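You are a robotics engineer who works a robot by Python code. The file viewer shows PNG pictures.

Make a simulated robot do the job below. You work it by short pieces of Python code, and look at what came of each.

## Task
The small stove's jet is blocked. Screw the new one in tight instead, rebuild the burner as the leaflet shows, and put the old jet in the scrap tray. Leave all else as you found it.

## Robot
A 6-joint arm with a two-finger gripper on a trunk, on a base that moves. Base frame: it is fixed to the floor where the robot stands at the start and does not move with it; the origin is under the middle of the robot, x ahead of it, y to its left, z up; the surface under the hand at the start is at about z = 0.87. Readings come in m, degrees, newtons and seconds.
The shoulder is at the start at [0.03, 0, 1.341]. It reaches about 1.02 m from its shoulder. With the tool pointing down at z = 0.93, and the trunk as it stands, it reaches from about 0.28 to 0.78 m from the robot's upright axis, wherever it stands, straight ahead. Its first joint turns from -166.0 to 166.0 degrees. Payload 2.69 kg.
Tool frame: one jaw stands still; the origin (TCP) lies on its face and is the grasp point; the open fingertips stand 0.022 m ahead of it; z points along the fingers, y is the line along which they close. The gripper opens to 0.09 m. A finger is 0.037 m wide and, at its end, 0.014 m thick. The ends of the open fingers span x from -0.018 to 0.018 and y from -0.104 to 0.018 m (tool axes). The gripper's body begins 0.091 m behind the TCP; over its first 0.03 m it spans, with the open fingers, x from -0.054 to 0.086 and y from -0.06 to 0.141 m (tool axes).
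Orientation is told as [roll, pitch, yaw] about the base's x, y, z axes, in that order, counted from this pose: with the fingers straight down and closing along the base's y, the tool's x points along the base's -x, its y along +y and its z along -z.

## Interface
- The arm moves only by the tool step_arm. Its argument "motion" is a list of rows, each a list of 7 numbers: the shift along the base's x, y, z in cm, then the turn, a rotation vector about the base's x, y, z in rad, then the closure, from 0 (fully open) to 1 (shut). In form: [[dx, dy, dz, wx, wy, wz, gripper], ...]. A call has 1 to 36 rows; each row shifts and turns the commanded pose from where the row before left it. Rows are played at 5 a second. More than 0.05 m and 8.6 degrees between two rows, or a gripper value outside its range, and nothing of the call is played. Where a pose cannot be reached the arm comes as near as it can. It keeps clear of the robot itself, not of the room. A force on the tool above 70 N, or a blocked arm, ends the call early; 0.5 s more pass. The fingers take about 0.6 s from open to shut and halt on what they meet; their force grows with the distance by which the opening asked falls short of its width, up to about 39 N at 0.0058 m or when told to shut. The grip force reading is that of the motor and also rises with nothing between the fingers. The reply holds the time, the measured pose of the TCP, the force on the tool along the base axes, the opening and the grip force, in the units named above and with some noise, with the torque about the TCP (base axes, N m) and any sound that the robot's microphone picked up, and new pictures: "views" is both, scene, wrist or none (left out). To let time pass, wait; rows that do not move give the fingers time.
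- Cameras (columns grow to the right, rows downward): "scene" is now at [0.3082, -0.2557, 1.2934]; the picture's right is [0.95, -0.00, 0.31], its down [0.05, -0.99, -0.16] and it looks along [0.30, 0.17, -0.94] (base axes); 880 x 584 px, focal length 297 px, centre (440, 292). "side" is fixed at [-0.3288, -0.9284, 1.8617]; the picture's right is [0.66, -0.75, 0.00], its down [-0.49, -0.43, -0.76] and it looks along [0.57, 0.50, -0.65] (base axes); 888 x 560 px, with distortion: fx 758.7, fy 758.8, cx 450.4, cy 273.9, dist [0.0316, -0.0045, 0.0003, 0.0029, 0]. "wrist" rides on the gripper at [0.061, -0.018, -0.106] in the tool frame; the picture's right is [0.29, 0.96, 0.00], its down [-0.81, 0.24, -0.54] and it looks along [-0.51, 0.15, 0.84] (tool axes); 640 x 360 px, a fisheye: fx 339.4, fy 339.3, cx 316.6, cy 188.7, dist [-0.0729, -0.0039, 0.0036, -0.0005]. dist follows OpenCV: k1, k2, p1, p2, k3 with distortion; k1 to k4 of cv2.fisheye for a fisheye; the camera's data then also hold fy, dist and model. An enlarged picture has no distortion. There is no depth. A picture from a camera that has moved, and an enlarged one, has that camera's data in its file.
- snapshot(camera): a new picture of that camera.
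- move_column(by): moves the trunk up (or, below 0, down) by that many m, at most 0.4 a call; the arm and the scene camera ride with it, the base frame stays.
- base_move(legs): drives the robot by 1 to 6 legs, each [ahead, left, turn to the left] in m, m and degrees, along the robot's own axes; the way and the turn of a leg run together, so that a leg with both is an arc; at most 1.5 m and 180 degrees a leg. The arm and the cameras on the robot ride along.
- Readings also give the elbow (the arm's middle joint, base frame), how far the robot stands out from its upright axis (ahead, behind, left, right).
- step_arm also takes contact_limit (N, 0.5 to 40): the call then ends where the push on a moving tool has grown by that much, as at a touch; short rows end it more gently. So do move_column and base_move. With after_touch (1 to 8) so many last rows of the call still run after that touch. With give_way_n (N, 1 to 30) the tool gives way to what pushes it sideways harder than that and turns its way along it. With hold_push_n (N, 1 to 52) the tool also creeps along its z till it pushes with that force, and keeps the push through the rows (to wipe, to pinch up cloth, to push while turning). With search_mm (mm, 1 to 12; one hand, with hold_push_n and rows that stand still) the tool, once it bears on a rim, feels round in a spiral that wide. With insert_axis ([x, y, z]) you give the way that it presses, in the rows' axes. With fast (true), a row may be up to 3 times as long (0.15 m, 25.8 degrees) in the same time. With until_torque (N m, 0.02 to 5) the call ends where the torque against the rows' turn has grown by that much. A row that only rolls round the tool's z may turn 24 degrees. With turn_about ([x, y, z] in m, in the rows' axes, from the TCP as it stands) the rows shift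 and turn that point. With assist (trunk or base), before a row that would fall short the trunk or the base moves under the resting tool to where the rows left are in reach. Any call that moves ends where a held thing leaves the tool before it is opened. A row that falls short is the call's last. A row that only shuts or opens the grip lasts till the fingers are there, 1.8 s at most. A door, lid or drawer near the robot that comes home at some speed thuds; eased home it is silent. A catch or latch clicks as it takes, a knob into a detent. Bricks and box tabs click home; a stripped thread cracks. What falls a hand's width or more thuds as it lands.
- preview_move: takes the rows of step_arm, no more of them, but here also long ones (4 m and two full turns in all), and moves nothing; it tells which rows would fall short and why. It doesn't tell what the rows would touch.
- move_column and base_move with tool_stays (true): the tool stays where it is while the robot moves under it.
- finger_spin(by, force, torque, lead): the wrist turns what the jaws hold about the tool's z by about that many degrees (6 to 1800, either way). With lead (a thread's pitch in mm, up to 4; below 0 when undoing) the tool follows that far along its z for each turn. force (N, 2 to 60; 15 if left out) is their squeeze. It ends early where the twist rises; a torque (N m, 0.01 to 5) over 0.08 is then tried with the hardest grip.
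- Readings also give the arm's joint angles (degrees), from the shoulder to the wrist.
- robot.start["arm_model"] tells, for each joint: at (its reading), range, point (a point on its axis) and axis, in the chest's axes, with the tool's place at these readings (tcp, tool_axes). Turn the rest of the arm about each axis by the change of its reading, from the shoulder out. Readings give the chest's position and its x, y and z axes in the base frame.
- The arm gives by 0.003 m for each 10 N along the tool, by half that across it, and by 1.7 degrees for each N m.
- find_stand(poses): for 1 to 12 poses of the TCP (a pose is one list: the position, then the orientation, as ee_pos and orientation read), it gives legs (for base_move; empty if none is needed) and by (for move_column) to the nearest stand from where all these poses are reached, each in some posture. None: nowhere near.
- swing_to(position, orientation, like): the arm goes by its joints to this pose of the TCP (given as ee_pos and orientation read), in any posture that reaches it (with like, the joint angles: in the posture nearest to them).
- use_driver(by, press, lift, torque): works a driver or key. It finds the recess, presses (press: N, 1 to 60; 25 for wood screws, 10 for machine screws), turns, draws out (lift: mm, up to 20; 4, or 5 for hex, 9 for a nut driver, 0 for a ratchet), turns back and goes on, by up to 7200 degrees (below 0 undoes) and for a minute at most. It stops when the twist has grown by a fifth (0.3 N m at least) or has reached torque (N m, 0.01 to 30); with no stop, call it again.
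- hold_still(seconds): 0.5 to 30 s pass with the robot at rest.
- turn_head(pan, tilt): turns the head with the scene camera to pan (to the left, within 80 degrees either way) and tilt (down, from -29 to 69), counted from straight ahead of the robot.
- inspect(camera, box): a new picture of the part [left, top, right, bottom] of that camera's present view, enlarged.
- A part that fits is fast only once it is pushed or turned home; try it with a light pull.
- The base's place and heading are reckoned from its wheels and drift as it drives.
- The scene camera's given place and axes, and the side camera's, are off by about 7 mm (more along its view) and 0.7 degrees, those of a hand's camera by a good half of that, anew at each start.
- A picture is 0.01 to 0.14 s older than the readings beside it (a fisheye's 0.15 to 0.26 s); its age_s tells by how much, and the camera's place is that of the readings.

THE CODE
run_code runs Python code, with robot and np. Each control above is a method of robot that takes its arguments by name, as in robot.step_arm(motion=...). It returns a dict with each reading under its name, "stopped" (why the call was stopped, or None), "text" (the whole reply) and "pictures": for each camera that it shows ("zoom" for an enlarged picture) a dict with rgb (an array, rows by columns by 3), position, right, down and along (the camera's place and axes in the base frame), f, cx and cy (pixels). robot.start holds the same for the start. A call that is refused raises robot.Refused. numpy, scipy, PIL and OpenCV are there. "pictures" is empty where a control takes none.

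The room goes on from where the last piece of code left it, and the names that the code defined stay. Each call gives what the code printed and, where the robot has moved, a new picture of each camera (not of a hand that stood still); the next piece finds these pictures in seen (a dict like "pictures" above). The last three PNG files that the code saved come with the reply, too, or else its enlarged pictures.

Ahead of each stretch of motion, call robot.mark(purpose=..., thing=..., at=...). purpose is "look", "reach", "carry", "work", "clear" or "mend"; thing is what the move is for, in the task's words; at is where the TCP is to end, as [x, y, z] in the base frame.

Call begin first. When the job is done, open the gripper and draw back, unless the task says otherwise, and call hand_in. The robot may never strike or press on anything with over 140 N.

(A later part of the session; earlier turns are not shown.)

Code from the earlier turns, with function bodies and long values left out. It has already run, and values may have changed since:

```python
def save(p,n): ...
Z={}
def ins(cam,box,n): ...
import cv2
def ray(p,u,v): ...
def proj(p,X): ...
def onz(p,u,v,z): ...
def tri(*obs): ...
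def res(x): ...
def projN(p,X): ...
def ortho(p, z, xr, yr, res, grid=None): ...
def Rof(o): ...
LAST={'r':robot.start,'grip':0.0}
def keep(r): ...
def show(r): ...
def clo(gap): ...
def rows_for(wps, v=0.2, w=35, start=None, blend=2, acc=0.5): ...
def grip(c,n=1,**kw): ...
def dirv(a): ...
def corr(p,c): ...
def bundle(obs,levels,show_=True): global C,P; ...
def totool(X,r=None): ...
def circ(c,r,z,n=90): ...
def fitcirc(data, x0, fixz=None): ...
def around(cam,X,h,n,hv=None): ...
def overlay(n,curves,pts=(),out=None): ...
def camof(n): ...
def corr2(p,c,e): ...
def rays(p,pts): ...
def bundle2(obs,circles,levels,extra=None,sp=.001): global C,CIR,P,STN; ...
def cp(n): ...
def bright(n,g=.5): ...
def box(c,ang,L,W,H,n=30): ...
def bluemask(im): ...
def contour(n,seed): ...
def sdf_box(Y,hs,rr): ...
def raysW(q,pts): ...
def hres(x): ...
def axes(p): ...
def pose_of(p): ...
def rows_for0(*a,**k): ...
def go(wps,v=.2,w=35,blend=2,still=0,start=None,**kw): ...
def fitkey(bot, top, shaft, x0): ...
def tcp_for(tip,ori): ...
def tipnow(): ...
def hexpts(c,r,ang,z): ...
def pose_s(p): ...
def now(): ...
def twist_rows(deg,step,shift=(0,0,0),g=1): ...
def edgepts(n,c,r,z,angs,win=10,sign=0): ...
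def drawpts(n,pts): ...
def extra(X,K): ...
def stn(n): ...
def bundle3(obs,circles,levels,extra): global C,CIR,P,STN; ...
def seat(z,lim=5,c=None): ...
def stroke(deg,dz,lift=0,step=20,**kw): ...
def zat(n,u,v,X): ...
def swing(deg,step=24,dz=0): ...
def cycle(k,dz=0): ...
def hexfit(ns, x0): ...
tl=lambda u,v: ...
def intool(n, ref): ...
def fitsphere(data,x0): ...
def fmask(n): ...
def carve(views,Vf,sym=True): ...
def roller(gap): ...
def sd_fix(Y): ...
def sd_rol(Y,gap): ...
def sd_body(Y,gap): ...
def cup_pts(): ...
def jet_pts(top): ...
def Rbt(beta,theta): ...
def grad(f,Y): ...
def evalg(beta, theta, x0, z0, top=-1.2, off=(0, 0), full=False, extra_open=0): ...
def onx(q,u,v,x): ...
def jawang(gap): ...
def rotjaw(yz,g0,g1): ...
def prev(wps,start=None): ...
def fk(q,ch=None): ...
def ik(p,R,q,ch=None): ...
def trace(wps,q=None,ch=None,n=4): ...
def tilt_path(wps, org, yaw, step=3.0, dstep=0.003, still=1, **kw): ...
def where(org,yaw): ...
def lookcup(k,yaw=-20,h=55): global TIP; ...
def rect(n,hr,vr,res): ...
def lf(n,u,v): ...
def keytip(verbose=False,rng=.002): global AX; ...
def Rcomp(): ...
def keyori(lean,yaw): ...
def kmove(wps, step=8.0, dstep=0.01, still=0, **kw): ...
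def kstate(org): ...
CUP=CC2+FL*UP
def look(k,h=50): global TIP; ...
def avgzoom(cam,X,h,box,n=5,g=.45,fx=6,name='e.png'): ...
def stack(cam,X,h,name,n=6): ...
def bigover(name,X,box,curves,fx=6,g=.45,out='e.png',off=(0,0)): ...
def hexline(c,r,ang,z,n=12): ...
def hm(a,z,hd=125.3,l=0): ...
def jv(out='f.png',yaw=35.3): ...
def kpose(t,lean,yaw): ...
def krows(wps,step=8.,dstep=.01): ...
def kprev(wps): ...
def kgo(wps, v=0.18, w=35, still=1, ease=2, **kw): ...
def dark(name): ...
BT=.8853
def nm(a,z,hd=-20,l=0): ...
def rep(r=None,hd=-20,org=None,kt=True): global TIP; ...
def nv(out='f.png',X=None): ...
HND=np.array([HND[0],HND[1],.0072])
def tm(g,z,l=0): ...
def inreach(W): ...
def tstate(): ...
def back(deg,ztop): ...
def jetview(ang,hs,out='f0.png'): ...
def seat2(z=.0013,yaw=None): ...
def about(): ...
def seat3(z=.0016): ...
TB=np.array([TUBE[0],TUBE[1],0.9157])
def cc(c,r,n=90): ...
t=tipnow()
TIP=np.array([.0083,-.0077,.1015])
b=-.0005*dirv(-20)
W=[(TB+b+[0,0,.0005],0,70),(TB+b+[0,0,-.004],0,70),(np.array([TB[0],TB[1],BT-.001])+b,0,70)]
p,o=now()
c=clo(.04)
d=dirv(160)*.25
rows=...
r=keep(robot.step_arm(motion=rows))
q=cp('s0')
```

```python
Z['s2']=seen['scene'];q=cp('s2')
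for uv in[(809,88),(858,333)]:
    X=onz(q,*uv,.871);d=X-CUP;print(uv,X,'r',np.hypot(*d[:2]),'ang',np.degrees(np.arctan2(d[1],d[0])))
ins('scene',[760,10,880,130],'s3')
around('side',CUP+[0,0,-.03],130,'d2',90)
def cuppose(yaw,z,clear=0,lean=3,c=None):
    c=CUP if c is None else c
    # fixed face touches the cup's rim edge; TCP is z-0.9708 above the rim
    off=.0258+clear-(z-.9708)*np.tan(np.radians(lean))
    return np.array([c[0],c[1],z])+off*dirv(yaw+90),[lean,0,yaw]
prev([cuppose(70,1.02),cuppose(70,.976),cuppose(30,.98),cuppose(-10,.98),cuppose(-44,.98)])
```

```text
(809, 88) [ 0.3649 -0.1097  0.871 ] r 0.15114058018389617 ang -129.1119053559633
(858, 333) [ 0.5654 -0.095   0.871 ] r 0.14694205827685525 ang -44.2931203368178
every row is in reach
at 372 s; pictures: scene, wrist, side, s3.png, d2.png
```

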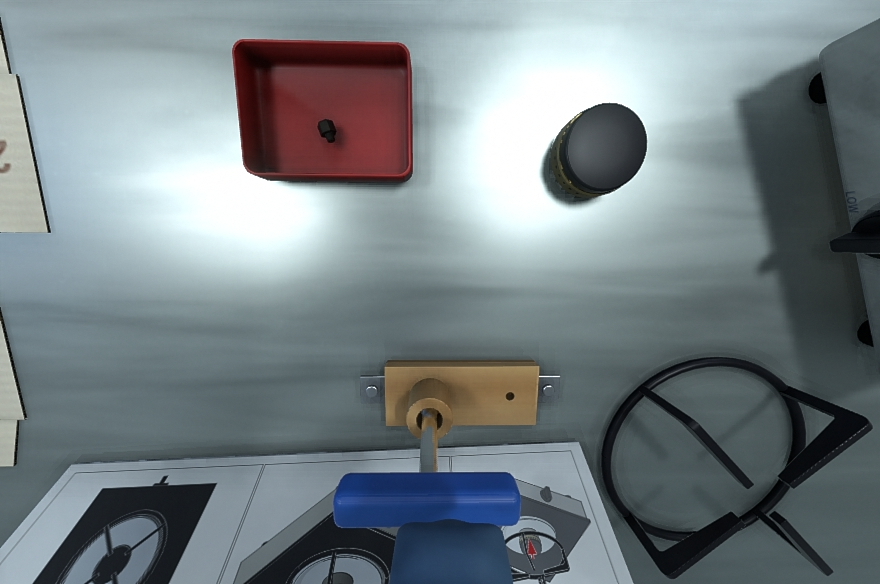

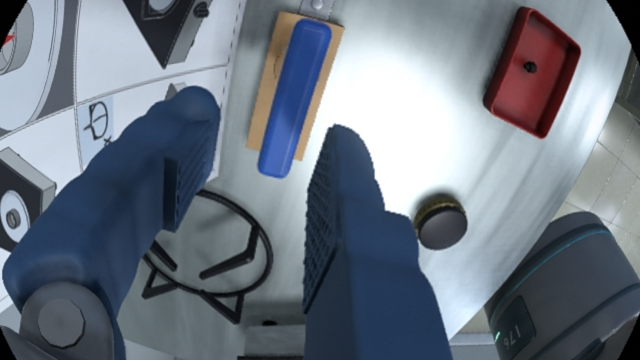

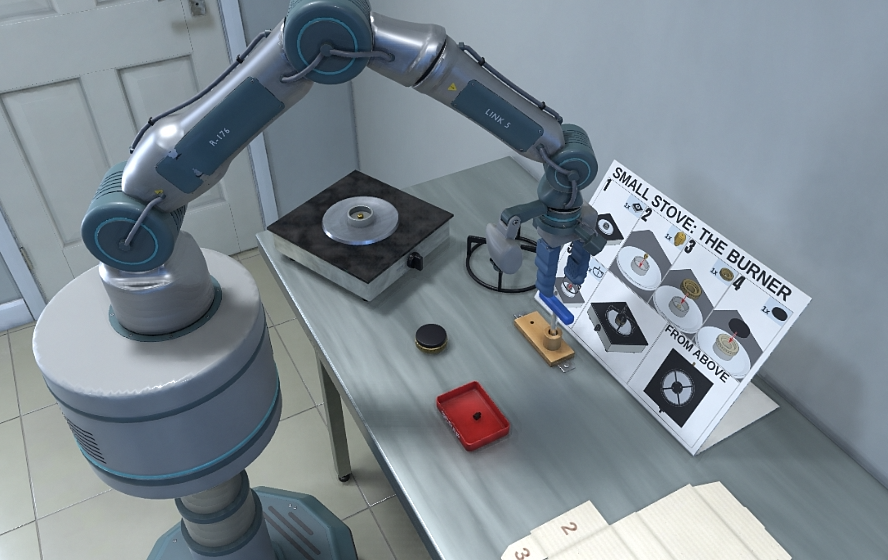

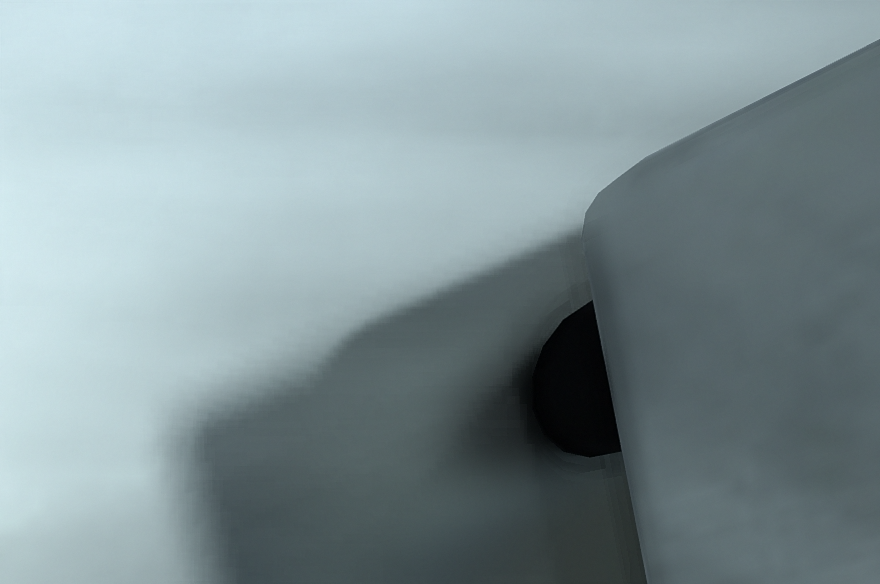

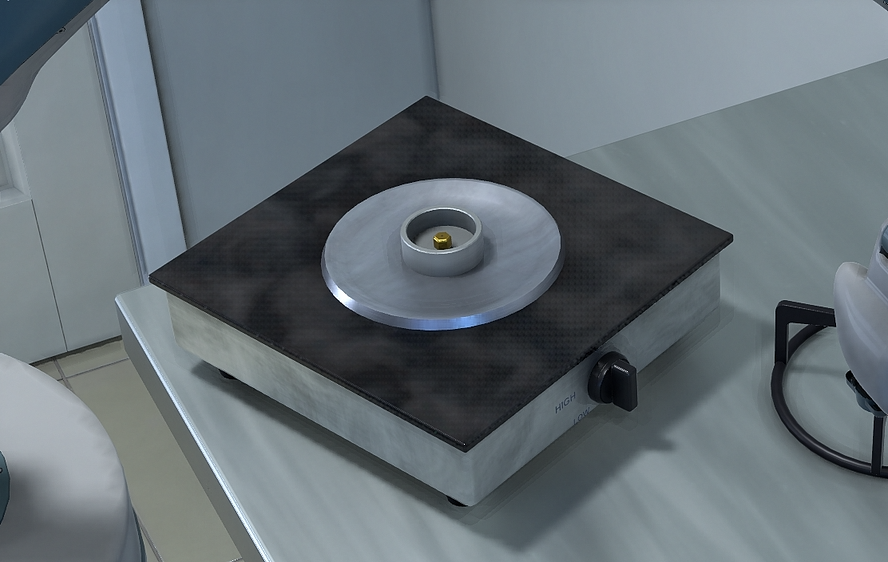

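```python
p,o=now();c=clo(.074)
h,oh=cuppose(70,1.002,.004)
robot.mark(purpose='mend',thing='small stove, turned by the earlier mishap',at=h.round(4).tolist())
r=go([(p+[-.005,.05,.012],None,clo(.05)),(h+[0,-.04,.03],oh,c),(h+[0,0,.012],oh,c,.12),(h,oh,c,.06)],v=.22,blend=3,still=1)
around('side',CUP+[0,0,.02],45,'d1');stack('scene',CUP,70,'s1',2)
overlay('s1',[circ(CUP,.0258,.9708),circ(CUP,.0218,.9708)],[],'o1')
```

```text
t 376.3 pos [0.4329, 0.0186, 1.0041] ori [3.0, 0.1, 70.0] F [-0.7, -0.8, 0.0] T [0.03, 0.0, -0.02] gap 0.0743 gf 0.1 stopped None J [-2.1, 24.7, 0.0, 128.1, 2.1, 29.9, -69.6]
    ["joints allow a turn about the tool's z of: [240.0, -100.0]"]
  cam-pose [0.4337 0.018  1.0029] [ 2.9491  0.1293 69.8739]
at 376 s; pictures: scene, wrist, side, d1.png, s1.png, o1.png
```

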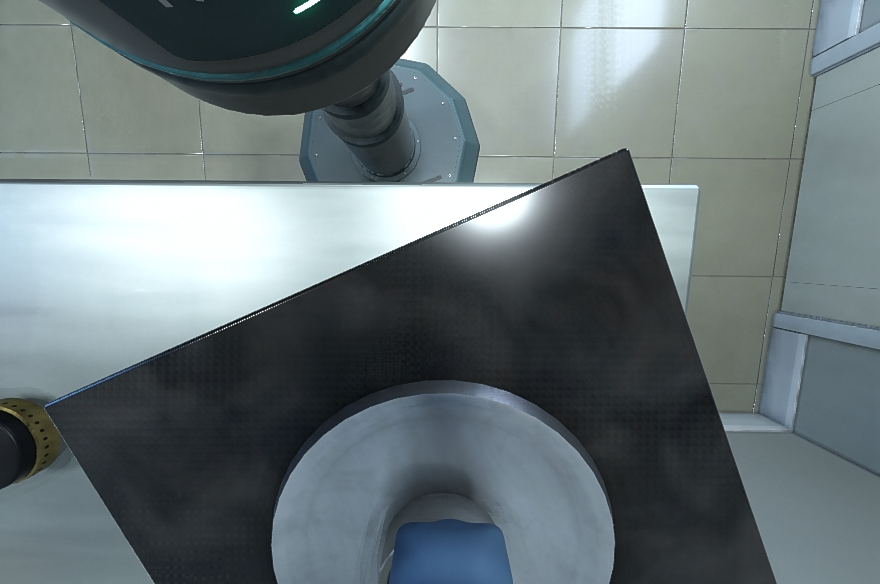

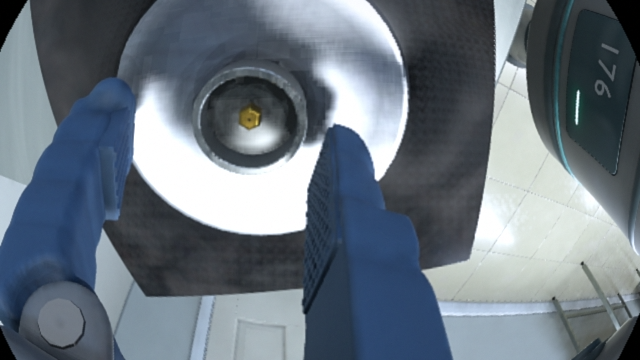

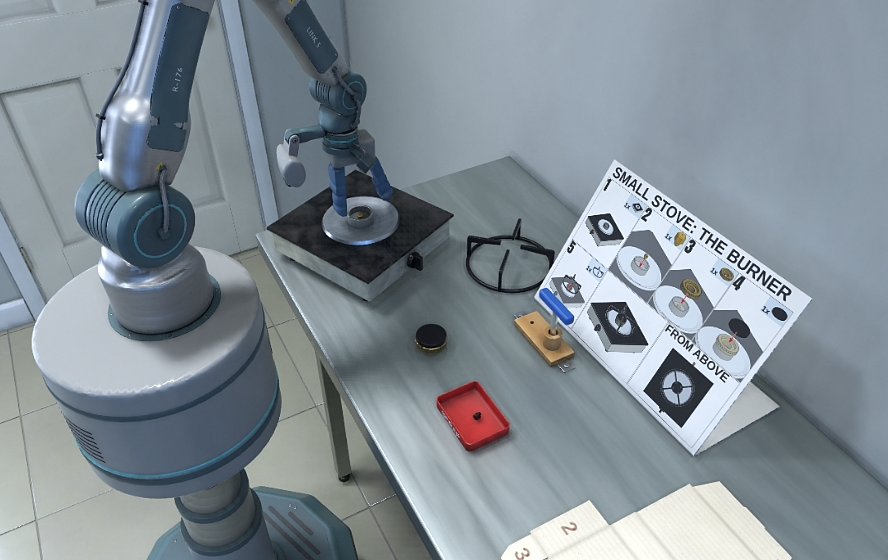

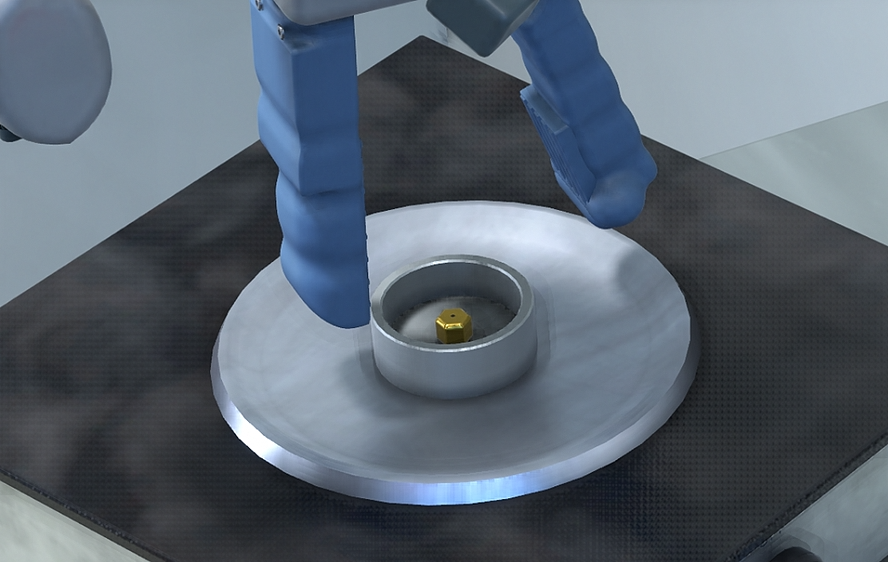

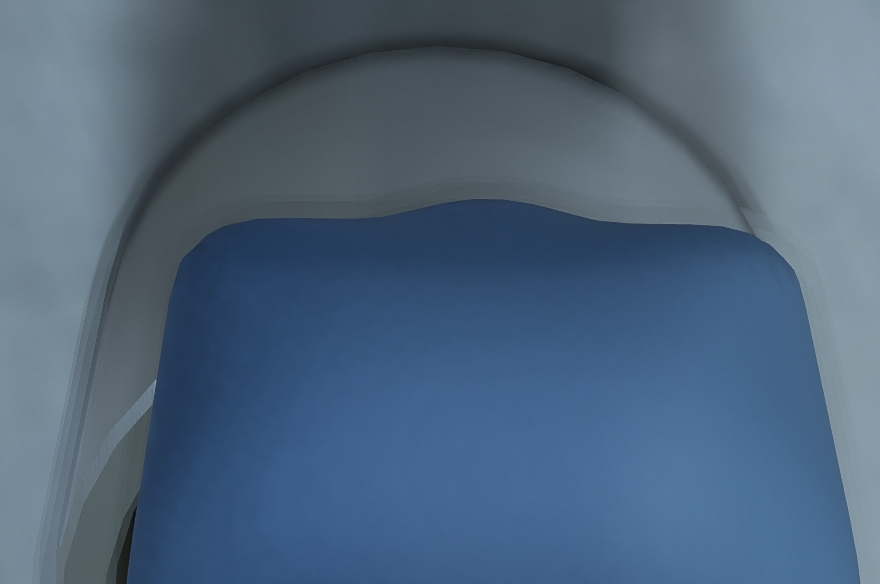

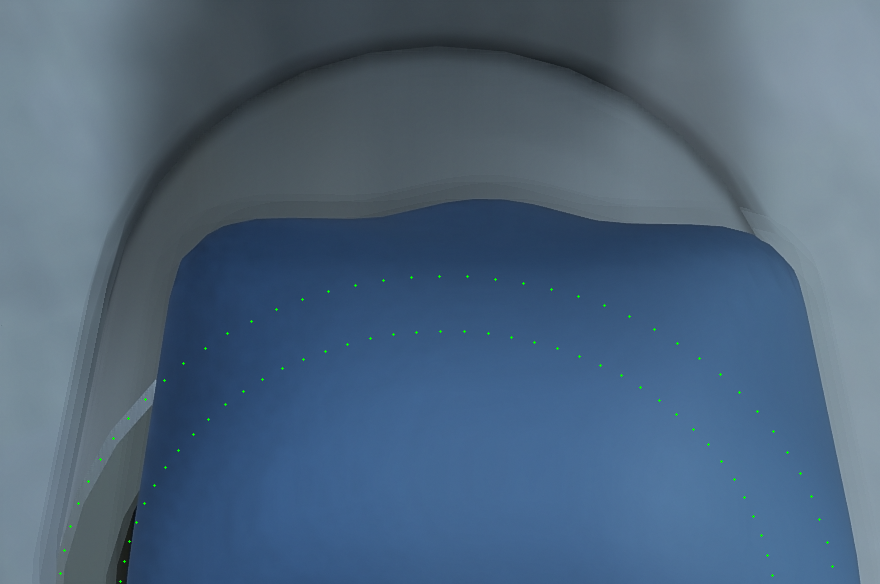

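```python
g,og=cuppose(70,.9755,.0028)
robot.mark(purpose='mend',thing='small stove, turned by the earlier mishap',at=g.round(4).tolist())
r=go([(g,og,clo(.066))],v=.025,blend=2,contact_limit=4)
around('side',CUP+[0,0,.01],35,'d1')
```

```text
t 378.7 pos [0.4353, 0.0156, 0.9762] ori [3.1, 0.3, 70.5] F [0.2, 0.1, 0.1] T [-0.01, -0.05, 0.01] gap 0.0659 gf 0.4 stopped None J [-1.8, 28.5, 0.0, 128.0, 1.8, 26.2, -70.3]
    ["joints allow a turn about the tool's z of: [240.0, -100.0]"]
  cam-pose [0.4357 0.015  0.9756] [ 2.9251  0.2973 70.379 ]
at 379 s; pictures: scene, wrist, side, d1.png
```

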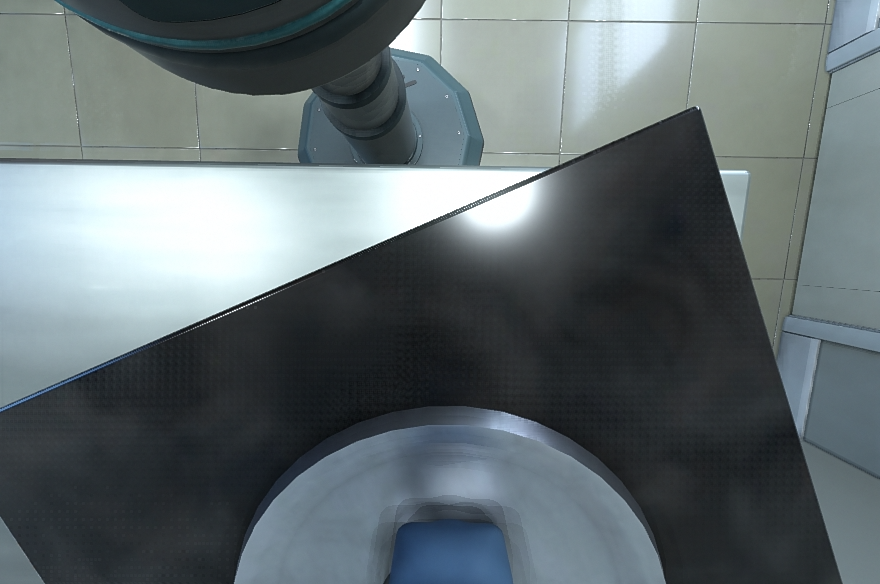

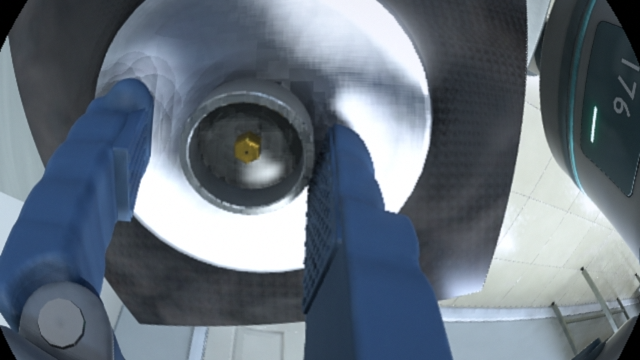

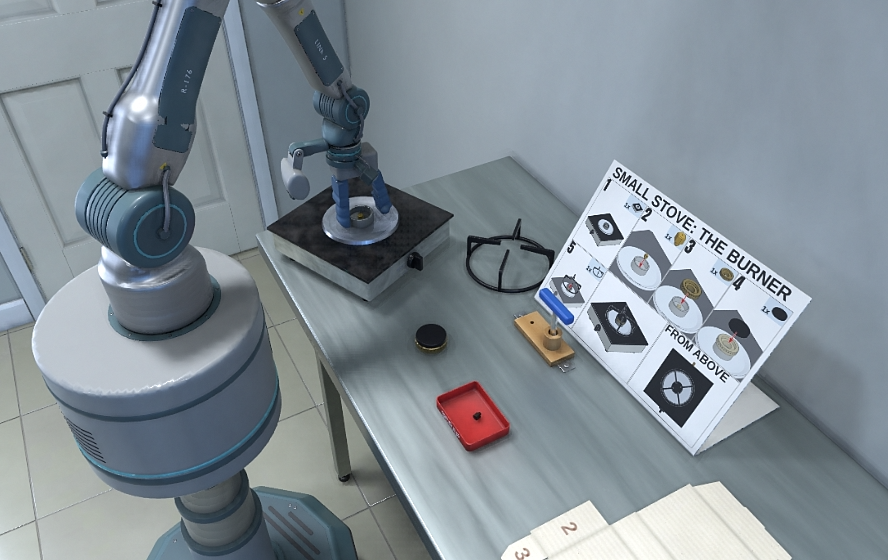

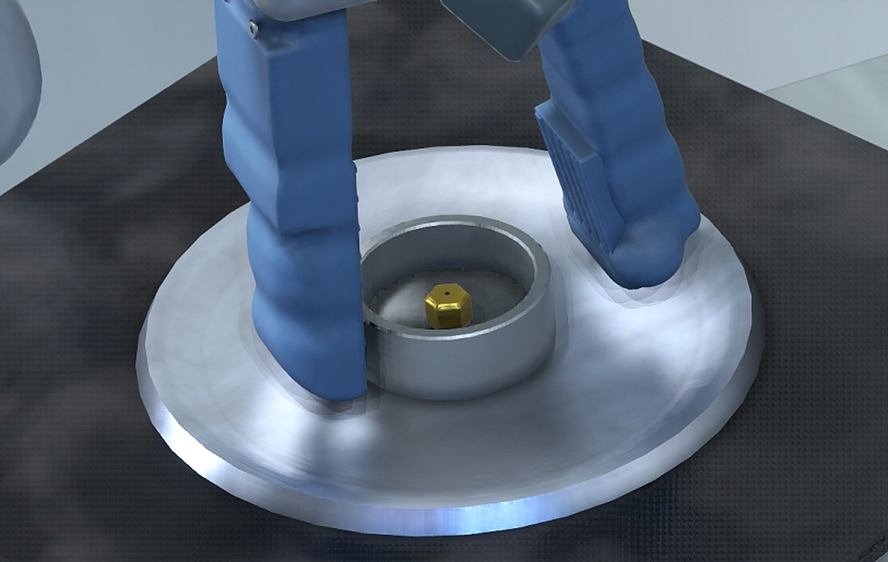

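```python
p,o=now()
robot.mark(purpose='mend',thing='small stove, turned by the earlier mishap',at=(p+[0,0,.005]).round(4).tolist())
d=dirv(70)*.1
r=keep(robot.step_arm(motion=[[d[0],d[1],0,0,0,0,clo(.056)],[0,0,0,0,0,0,clo(.05)],[0,0,0,0,0,0,1]]));LAST['grip']=1;show(r);print(now())
around('side',CUP+[0,0,.01],35,'d1')
```

```text
t 379.9 pos [0.4371, 0.017, 0.9767] ori [2.9, -0.1, 70.3] F [3.2, -1.4, 0.9] T [0.14, 0.29, 0.09] gap 0.0517 gf 37.6 stopped None J [-1.7, 28.6, 0.0, 127.9, 2.7, 26.1, -71.1]
    ['mean force: [2.02, -1.2, 0.36]', "joints allow a turn about the tool's z of: [240.0, -100.0]"]
(array([0.4378, 0.016 , 0.9755]), array([ 2.8777, -0.1537, 70.3118]))
at 380 s; pictures: scene, wrist, side, d1.png
```

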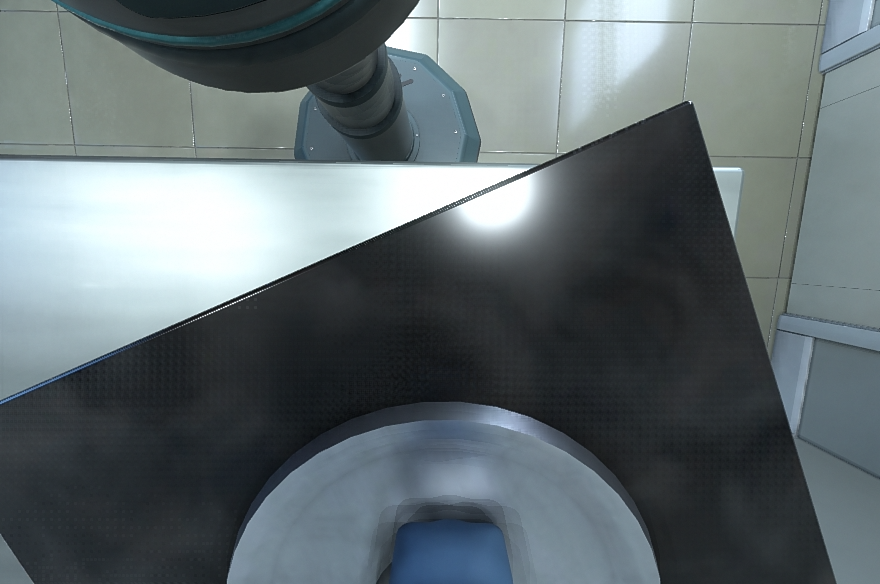

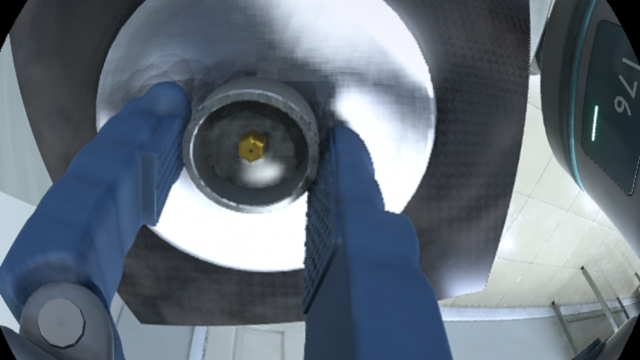

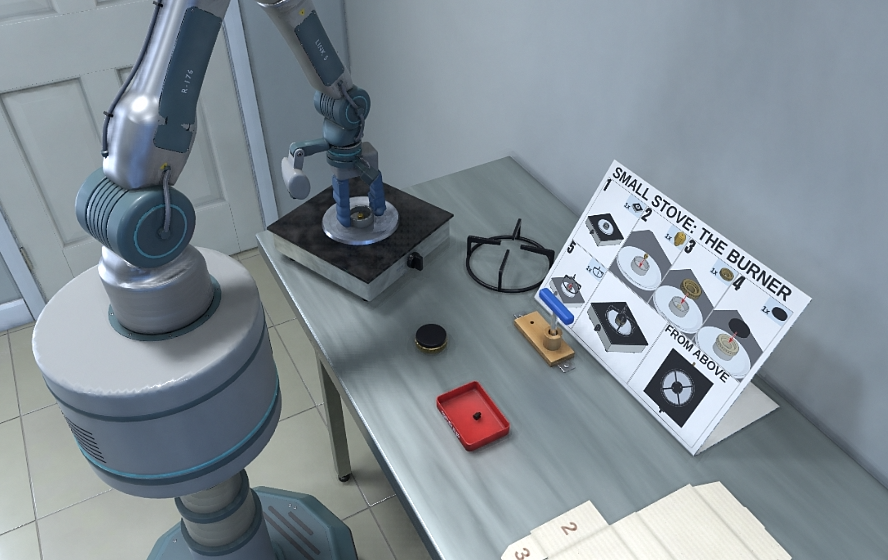

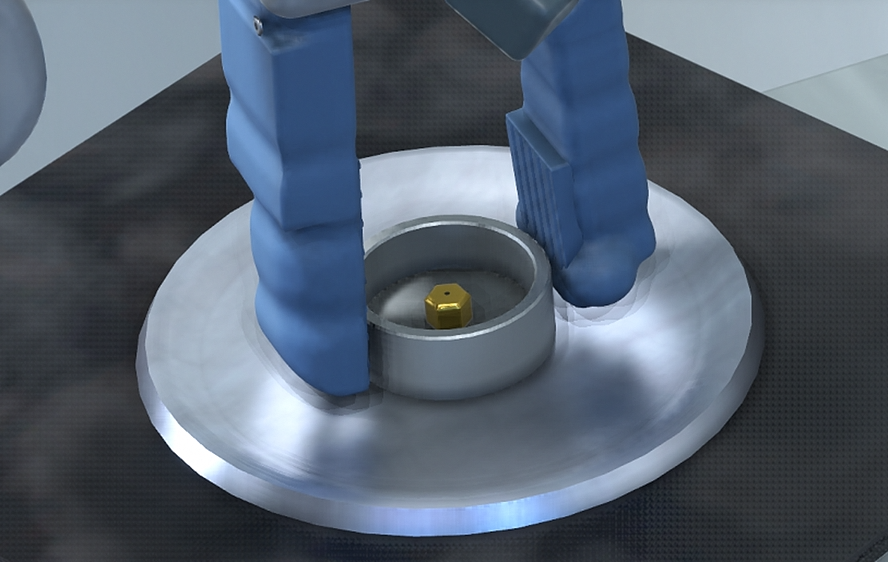

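```python
Z['d_before']=around('side',CUP+[0,0,-.03],130,'d2',90)
r=keep(robot.step_arm(motion=[[.04,-.015,.15,0,0,0,1],[0,0,.2,0,0,0,1],[0,0,.15,0,0,0,1],[0,0,.1,0,0,0,1],[0]*6+[1],[0]*6+[1]]));show(r);print(now())
around('side',CUP+[0,0,-.03],130,'d3',90)
```

```text
t 381.2 pos [0.4371, 0.0169, 0.9769] ori [3.1, -0.1, 70.5] F [5.0, -2.4, -14.1] T [-0.01, 0.05, 0.08] gap 0.0517 gf 37.4 stopped None J [-1.7, 28.4, 0.0, 127.9, 2.8, 26.3, -71.3]
    ['mean force: [4.41, -3.02, -14.15]', "joints allow a turn about the tool's z of: [240.0, -100.0]"]
(array([0.4378, 0.016 , 0.9756]), array([ 3.0989, -0.1348, 70.3796]))
at 381 s; pictures: scene, wrist, side, d2.png, d3.png
```

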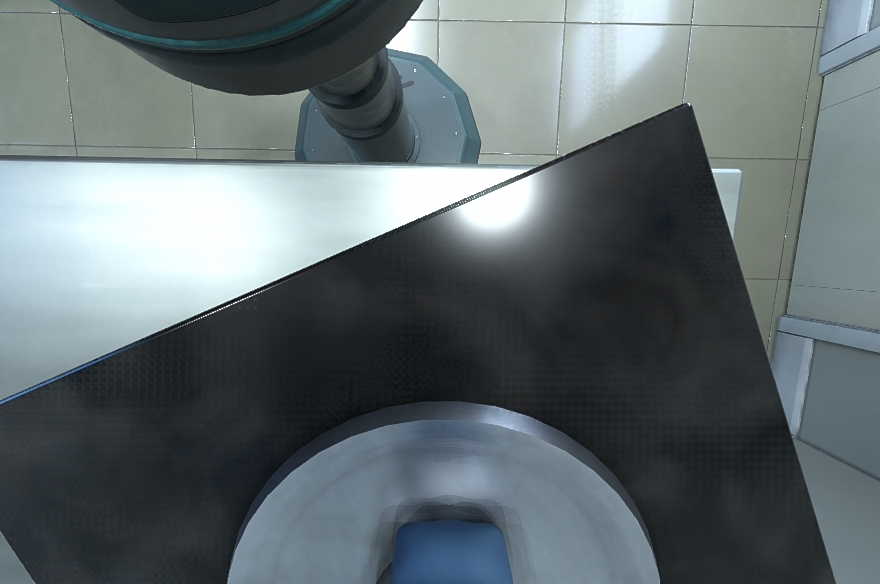

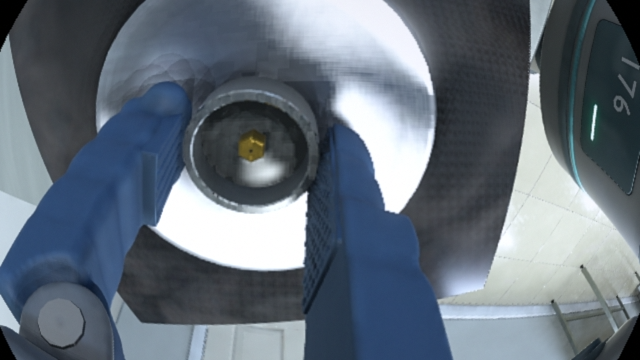

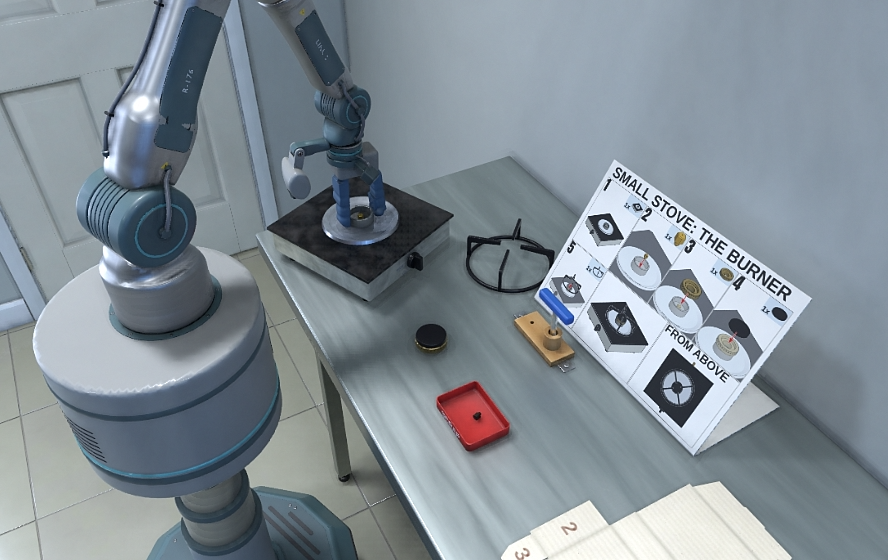

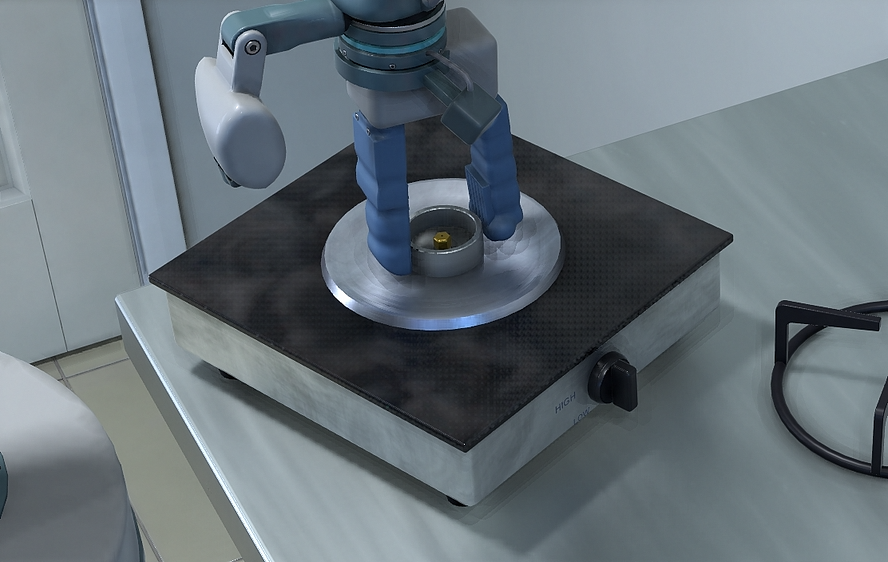

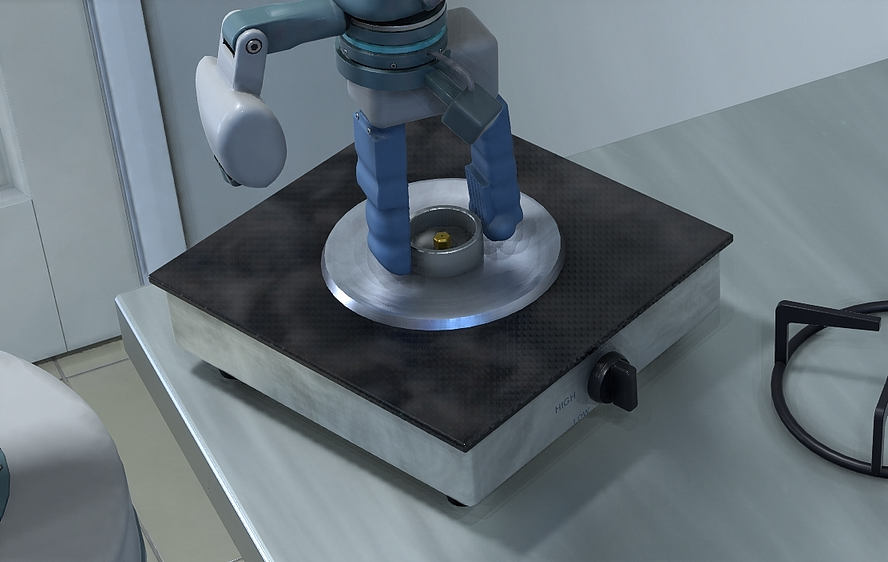

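```python
def stoveang(name='dq'):
    # stove's heading and centre from the top plate's corners in the side camera
    q=around('side',CUP+[0,0,-.01],130,name,90);q=cp(name)
    g=cv2.GaussianBlur(np.sqrt(q['rgb'].astype(np.float32)).mean(2),(0,0),1.2);gx=cv2.Sobel(g,cv2.CV_32F,1,0)/8;gy=cv2.Sobel(g,cv2.CV_32F,0,1)/8
    def cv_(x):
        c=np.array([x[0],x[1],.949]);K=[c+.13*2**.5*dirv(x[2]+45+90*k) for k in range(5)]
        return [K[k]+np.linspace(.03,.97,40)[:,None]*(K[k+1]-K[k]) for k in range(4)]
    def sc(x):
        s=0
        for c in cv_(x):
            c=projN(q,c);T=c[-1]-c[0];N=np.array([T[1],-T[0]])/np.linalg.norm(T);c=c.astype(np.float32)
            s+=np.minimum(np.abs(cv2.remap(gx,c[:,0:1],c[:,1:2],1).ravel()*N[0]+cv2.remap(gy,c[:,0:1],c[:,1:2],1).ravel()*N[1]),.4).sum()
        return s
    b=max((sc([CUP[0]+dx,CUP[1]+dy,a]),CUP[0]+dx,CUP[1]+dy,a) for a in np.arange(-45,45,1.) for dx in np.arange(-.009,.0091,.003) for dy in np.arange(-.009,.0091,.003))
    b=max((sc([b[1]+dx,b[2]+dy,b[3]+a]),b[1]+dx,b[2]+dy,b[3]+a) for a in np.arange(-1,1.1,.25) for dx in np.arange(-.002,.0021,.0005) for dy in np.arange(-.002,.0021,.0005))
    overlay(name,cv_(b[1:]),[],'oq');print('stove',np.round(b,4));return b[1:]
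print(stoveang())
p,o=now();piv=(.0257*dirv(o[2]-90)).tolist()
robot.mark(purpose='mend',thing='small stove, turned by the earlier mishap',at=cuppose(-44,.976,0,3,(.4548,.0034))[0].round(4).tolist())
rows=[[.03,-.02,.06,0,0,-np.radians(1.5),1],[0,0,.04,0,0,-np.radians(3),1]]+[[0,0,0,0,0,-np.radians(4),1]]*4+[[0,0,0,0,0,-np.radians(2.5),1]]
r=keep(robot.step_arm(motion=rows,turn_about=piv,until_torque=1.9));show(r);print(now());print(stoveang())
```

```text
stove [47.8871  0.4602  0.0001  4.25  ]
(np.float64(0.4602), np.float64(0.0001000000000000007), np.float64(4.25))
t 382.9 pos [0.4398, 0.0262, 0.9813] ori [3.3, 0.3, 47.9] F [1.4, -1.7, -5.6] T [0.05, 0.02, 0.38] gap 0.0499 gf 33.1 stopped None J [-2.4, 28.0, 0.0, 127.3, 4.7, 27.2, -49.7]
    ["joints allow a turn about the tool's z of: [220.0, -120.0]"]
(array([0.4405, 0.0244, 0.9811]), array([ 3.3512,  0.3424, 47.8478]))
stove [46.944   0.4572  0.0006  3.    ]
(np.float64(0.4572), np.float64(0.0006000000000000007), np.float64(3.0))
at 383 s; pictures: scene, wrist, side, dq.png, oq.png
```

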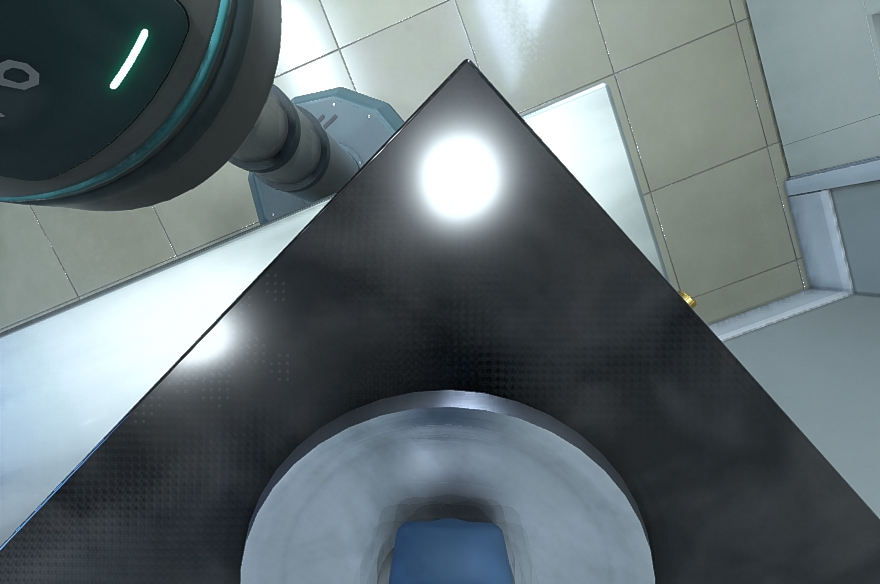

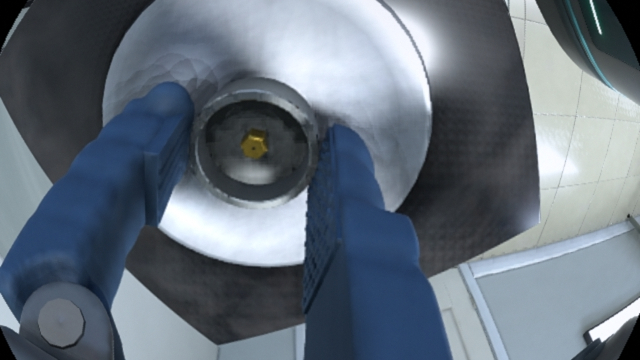

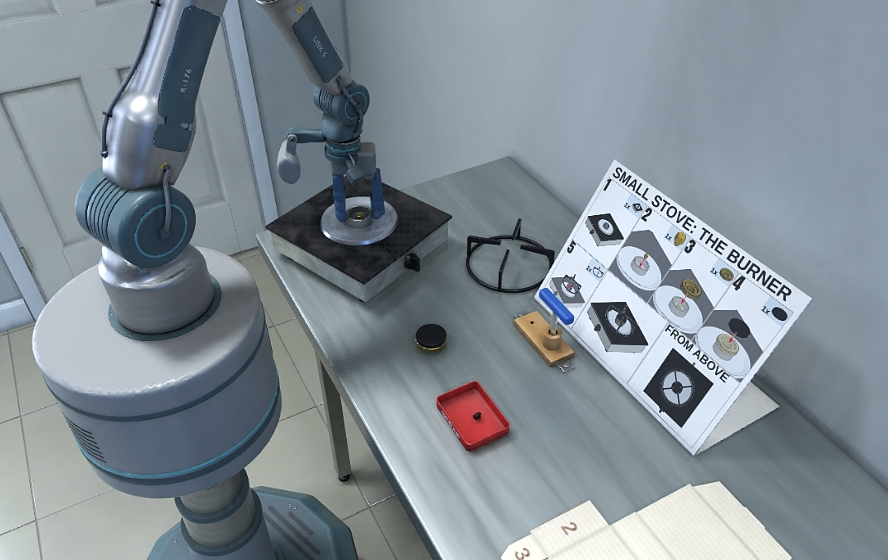

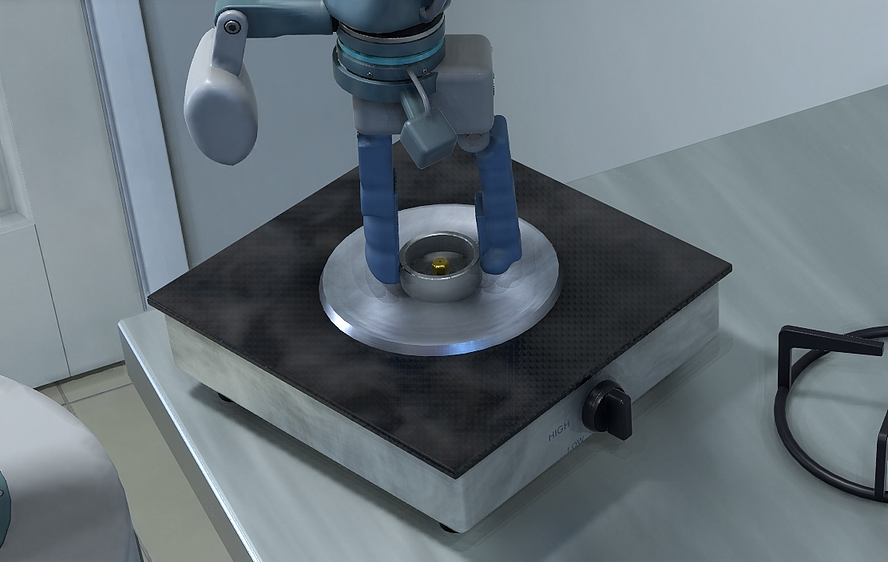

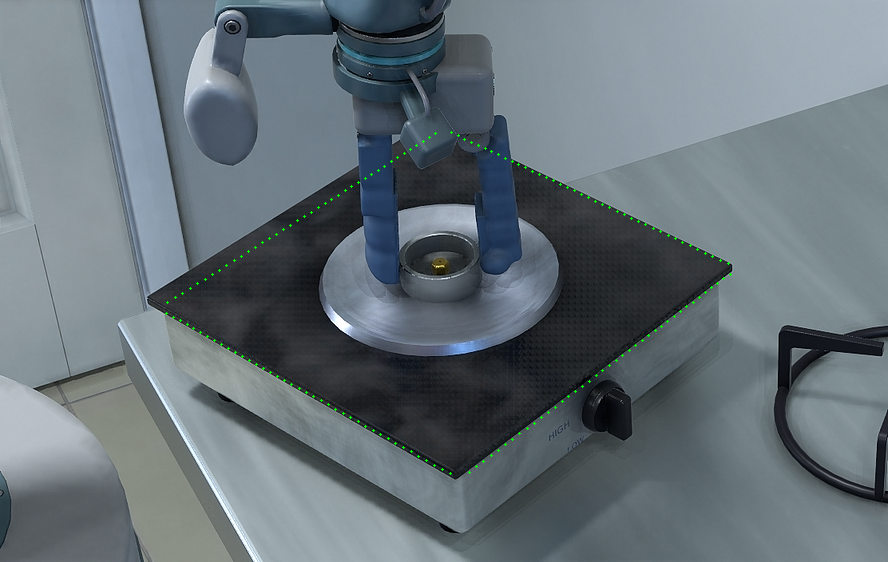

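```python
stack('side',CUP+[0,0,.025],48,'d1',3)
ins('wrist',[120,50,380,240],'w1')
print(LAST['r']['text'])
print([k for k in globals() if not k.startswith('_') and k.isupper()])
```

```text
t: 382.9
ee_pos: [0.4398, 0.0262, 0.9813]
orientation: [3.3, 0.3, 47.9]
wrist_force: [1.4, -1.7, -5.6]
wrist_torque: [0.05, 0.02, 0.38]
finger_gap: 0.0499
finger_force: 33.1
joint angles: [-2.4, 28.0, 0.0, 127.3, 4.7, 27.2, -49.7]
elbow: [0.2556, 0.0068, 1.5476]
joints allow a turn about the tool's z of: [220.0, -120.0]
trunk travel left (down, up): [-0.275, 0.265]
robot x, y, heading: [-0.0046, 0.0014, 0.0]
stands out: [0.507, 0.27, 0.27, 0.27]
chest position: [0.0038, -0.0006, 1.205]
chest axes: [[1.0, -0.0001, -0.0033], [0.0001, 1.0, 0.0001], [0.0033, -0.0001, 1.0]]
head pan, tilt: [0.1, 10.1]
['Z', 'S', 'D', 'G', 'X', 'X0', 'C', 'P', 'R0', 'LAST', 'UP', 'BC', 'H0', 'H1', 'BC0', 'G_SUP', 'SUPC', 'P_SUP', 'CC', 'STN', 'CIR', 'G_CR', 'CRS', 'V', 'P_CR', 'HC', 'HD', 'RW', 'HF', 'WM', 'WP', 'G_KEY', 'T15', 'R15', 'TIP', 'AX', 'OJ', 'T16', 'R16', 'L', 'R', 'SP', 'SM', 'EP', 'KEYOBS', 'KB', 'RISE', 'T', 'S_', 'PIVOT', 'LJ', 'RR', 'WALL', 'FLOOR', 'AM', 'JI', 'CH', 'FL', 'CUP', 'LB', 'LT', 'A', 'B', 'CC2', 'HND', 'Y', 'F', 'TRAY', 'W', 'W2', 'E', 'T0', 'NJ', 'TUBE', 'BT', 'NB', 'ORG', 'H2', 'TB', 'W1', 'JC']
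at 383 s; pictures: d1.png, w1.png
```

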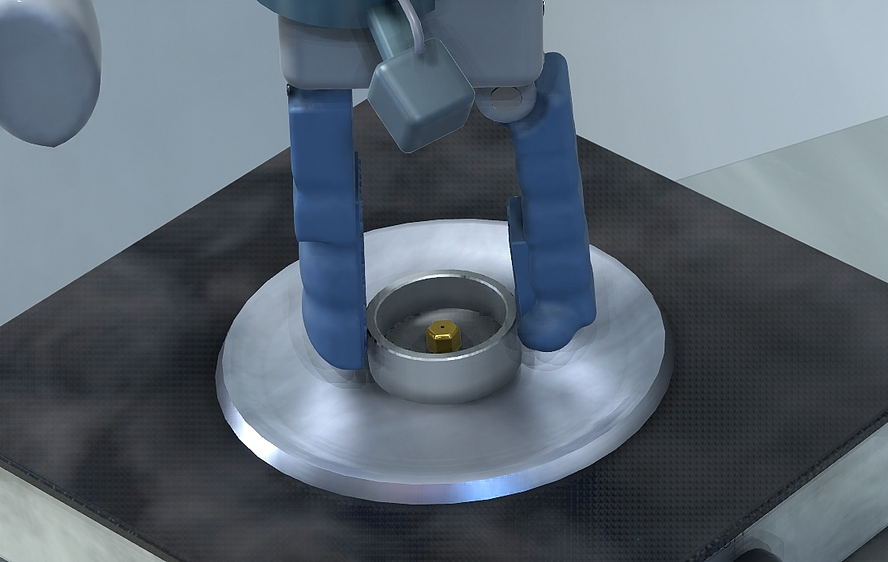

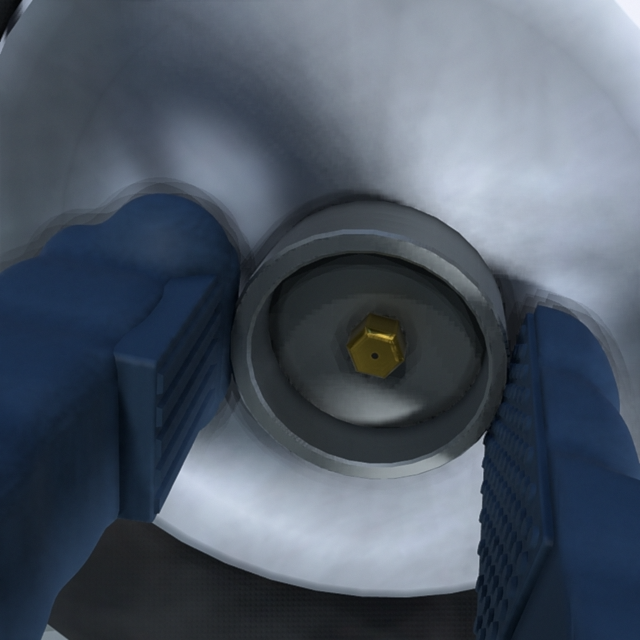

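```python
p,o=now()
robot.mark(purpose='mend',thing='small stove, turned by the earlier mishap',at=(p+[0,0,-.007]).round(4).tolist())
n=dirv(o[2]+90);ax=dirv(o[2]);c=clo(.059)
w=np.radians(.4)*ax
rows=[[0,0,-.1,0,0,0,clo(.054)],[n[0]*.1,n[1]*.1,0,0,0,0,c],[0,0,-.25,*w,c],[0,0,-.25,*w,c],[0,0,-.2,*w,c],[0,0,-.1,0,0,0,c]]
r=keep(robot.step_arm(motion=rows[:2]));show(r)
r=keep(robot.step_arm(motion=rows[2:],contact_limit=3));LAST['grip']=c;show(r);print(now())
stack('side',CUP+[0,0,.025],48,'d1',2)
ins('wrist',[120,50,380,240],'w1')
```

```text
t 383.6 pos [0.4398, 0.027, 0.9826] ori [3.0, 0.4, 47.4] F [0.8, 0.5, -0.3] T [0.02, 0.01, 0.02] gap 0.0589 gf 0.0 stopped None J [-2.6, 28.0, 0.0, 127.3, 4.1, 26.9, -48.5]
    ["joints allow a turn about the tool's z of: [220.0, -120.0]"]
t 384.8 pos [0.4404, 0.0257, 0.9728] ori [4.3, 0.1, 47.4] F [-0.1, -0.7, 0.1] T [0.01, 0.02, -0.02] gap 0.0589 gf 0.0 stopped None J [-2.0, 29.5, 0.0, 126.9, 6.5, 26.7, -51.3]
    ["joints allow a turn about the tool's z of: [220.0, -120.0]"]
(array([0.4406, 0.0256, 0.9721]), array([ 4.21  ,  0.1192, 47.3974]))
at 385 s; pictures: scene, wrist, side, d1.png, w1.png
```

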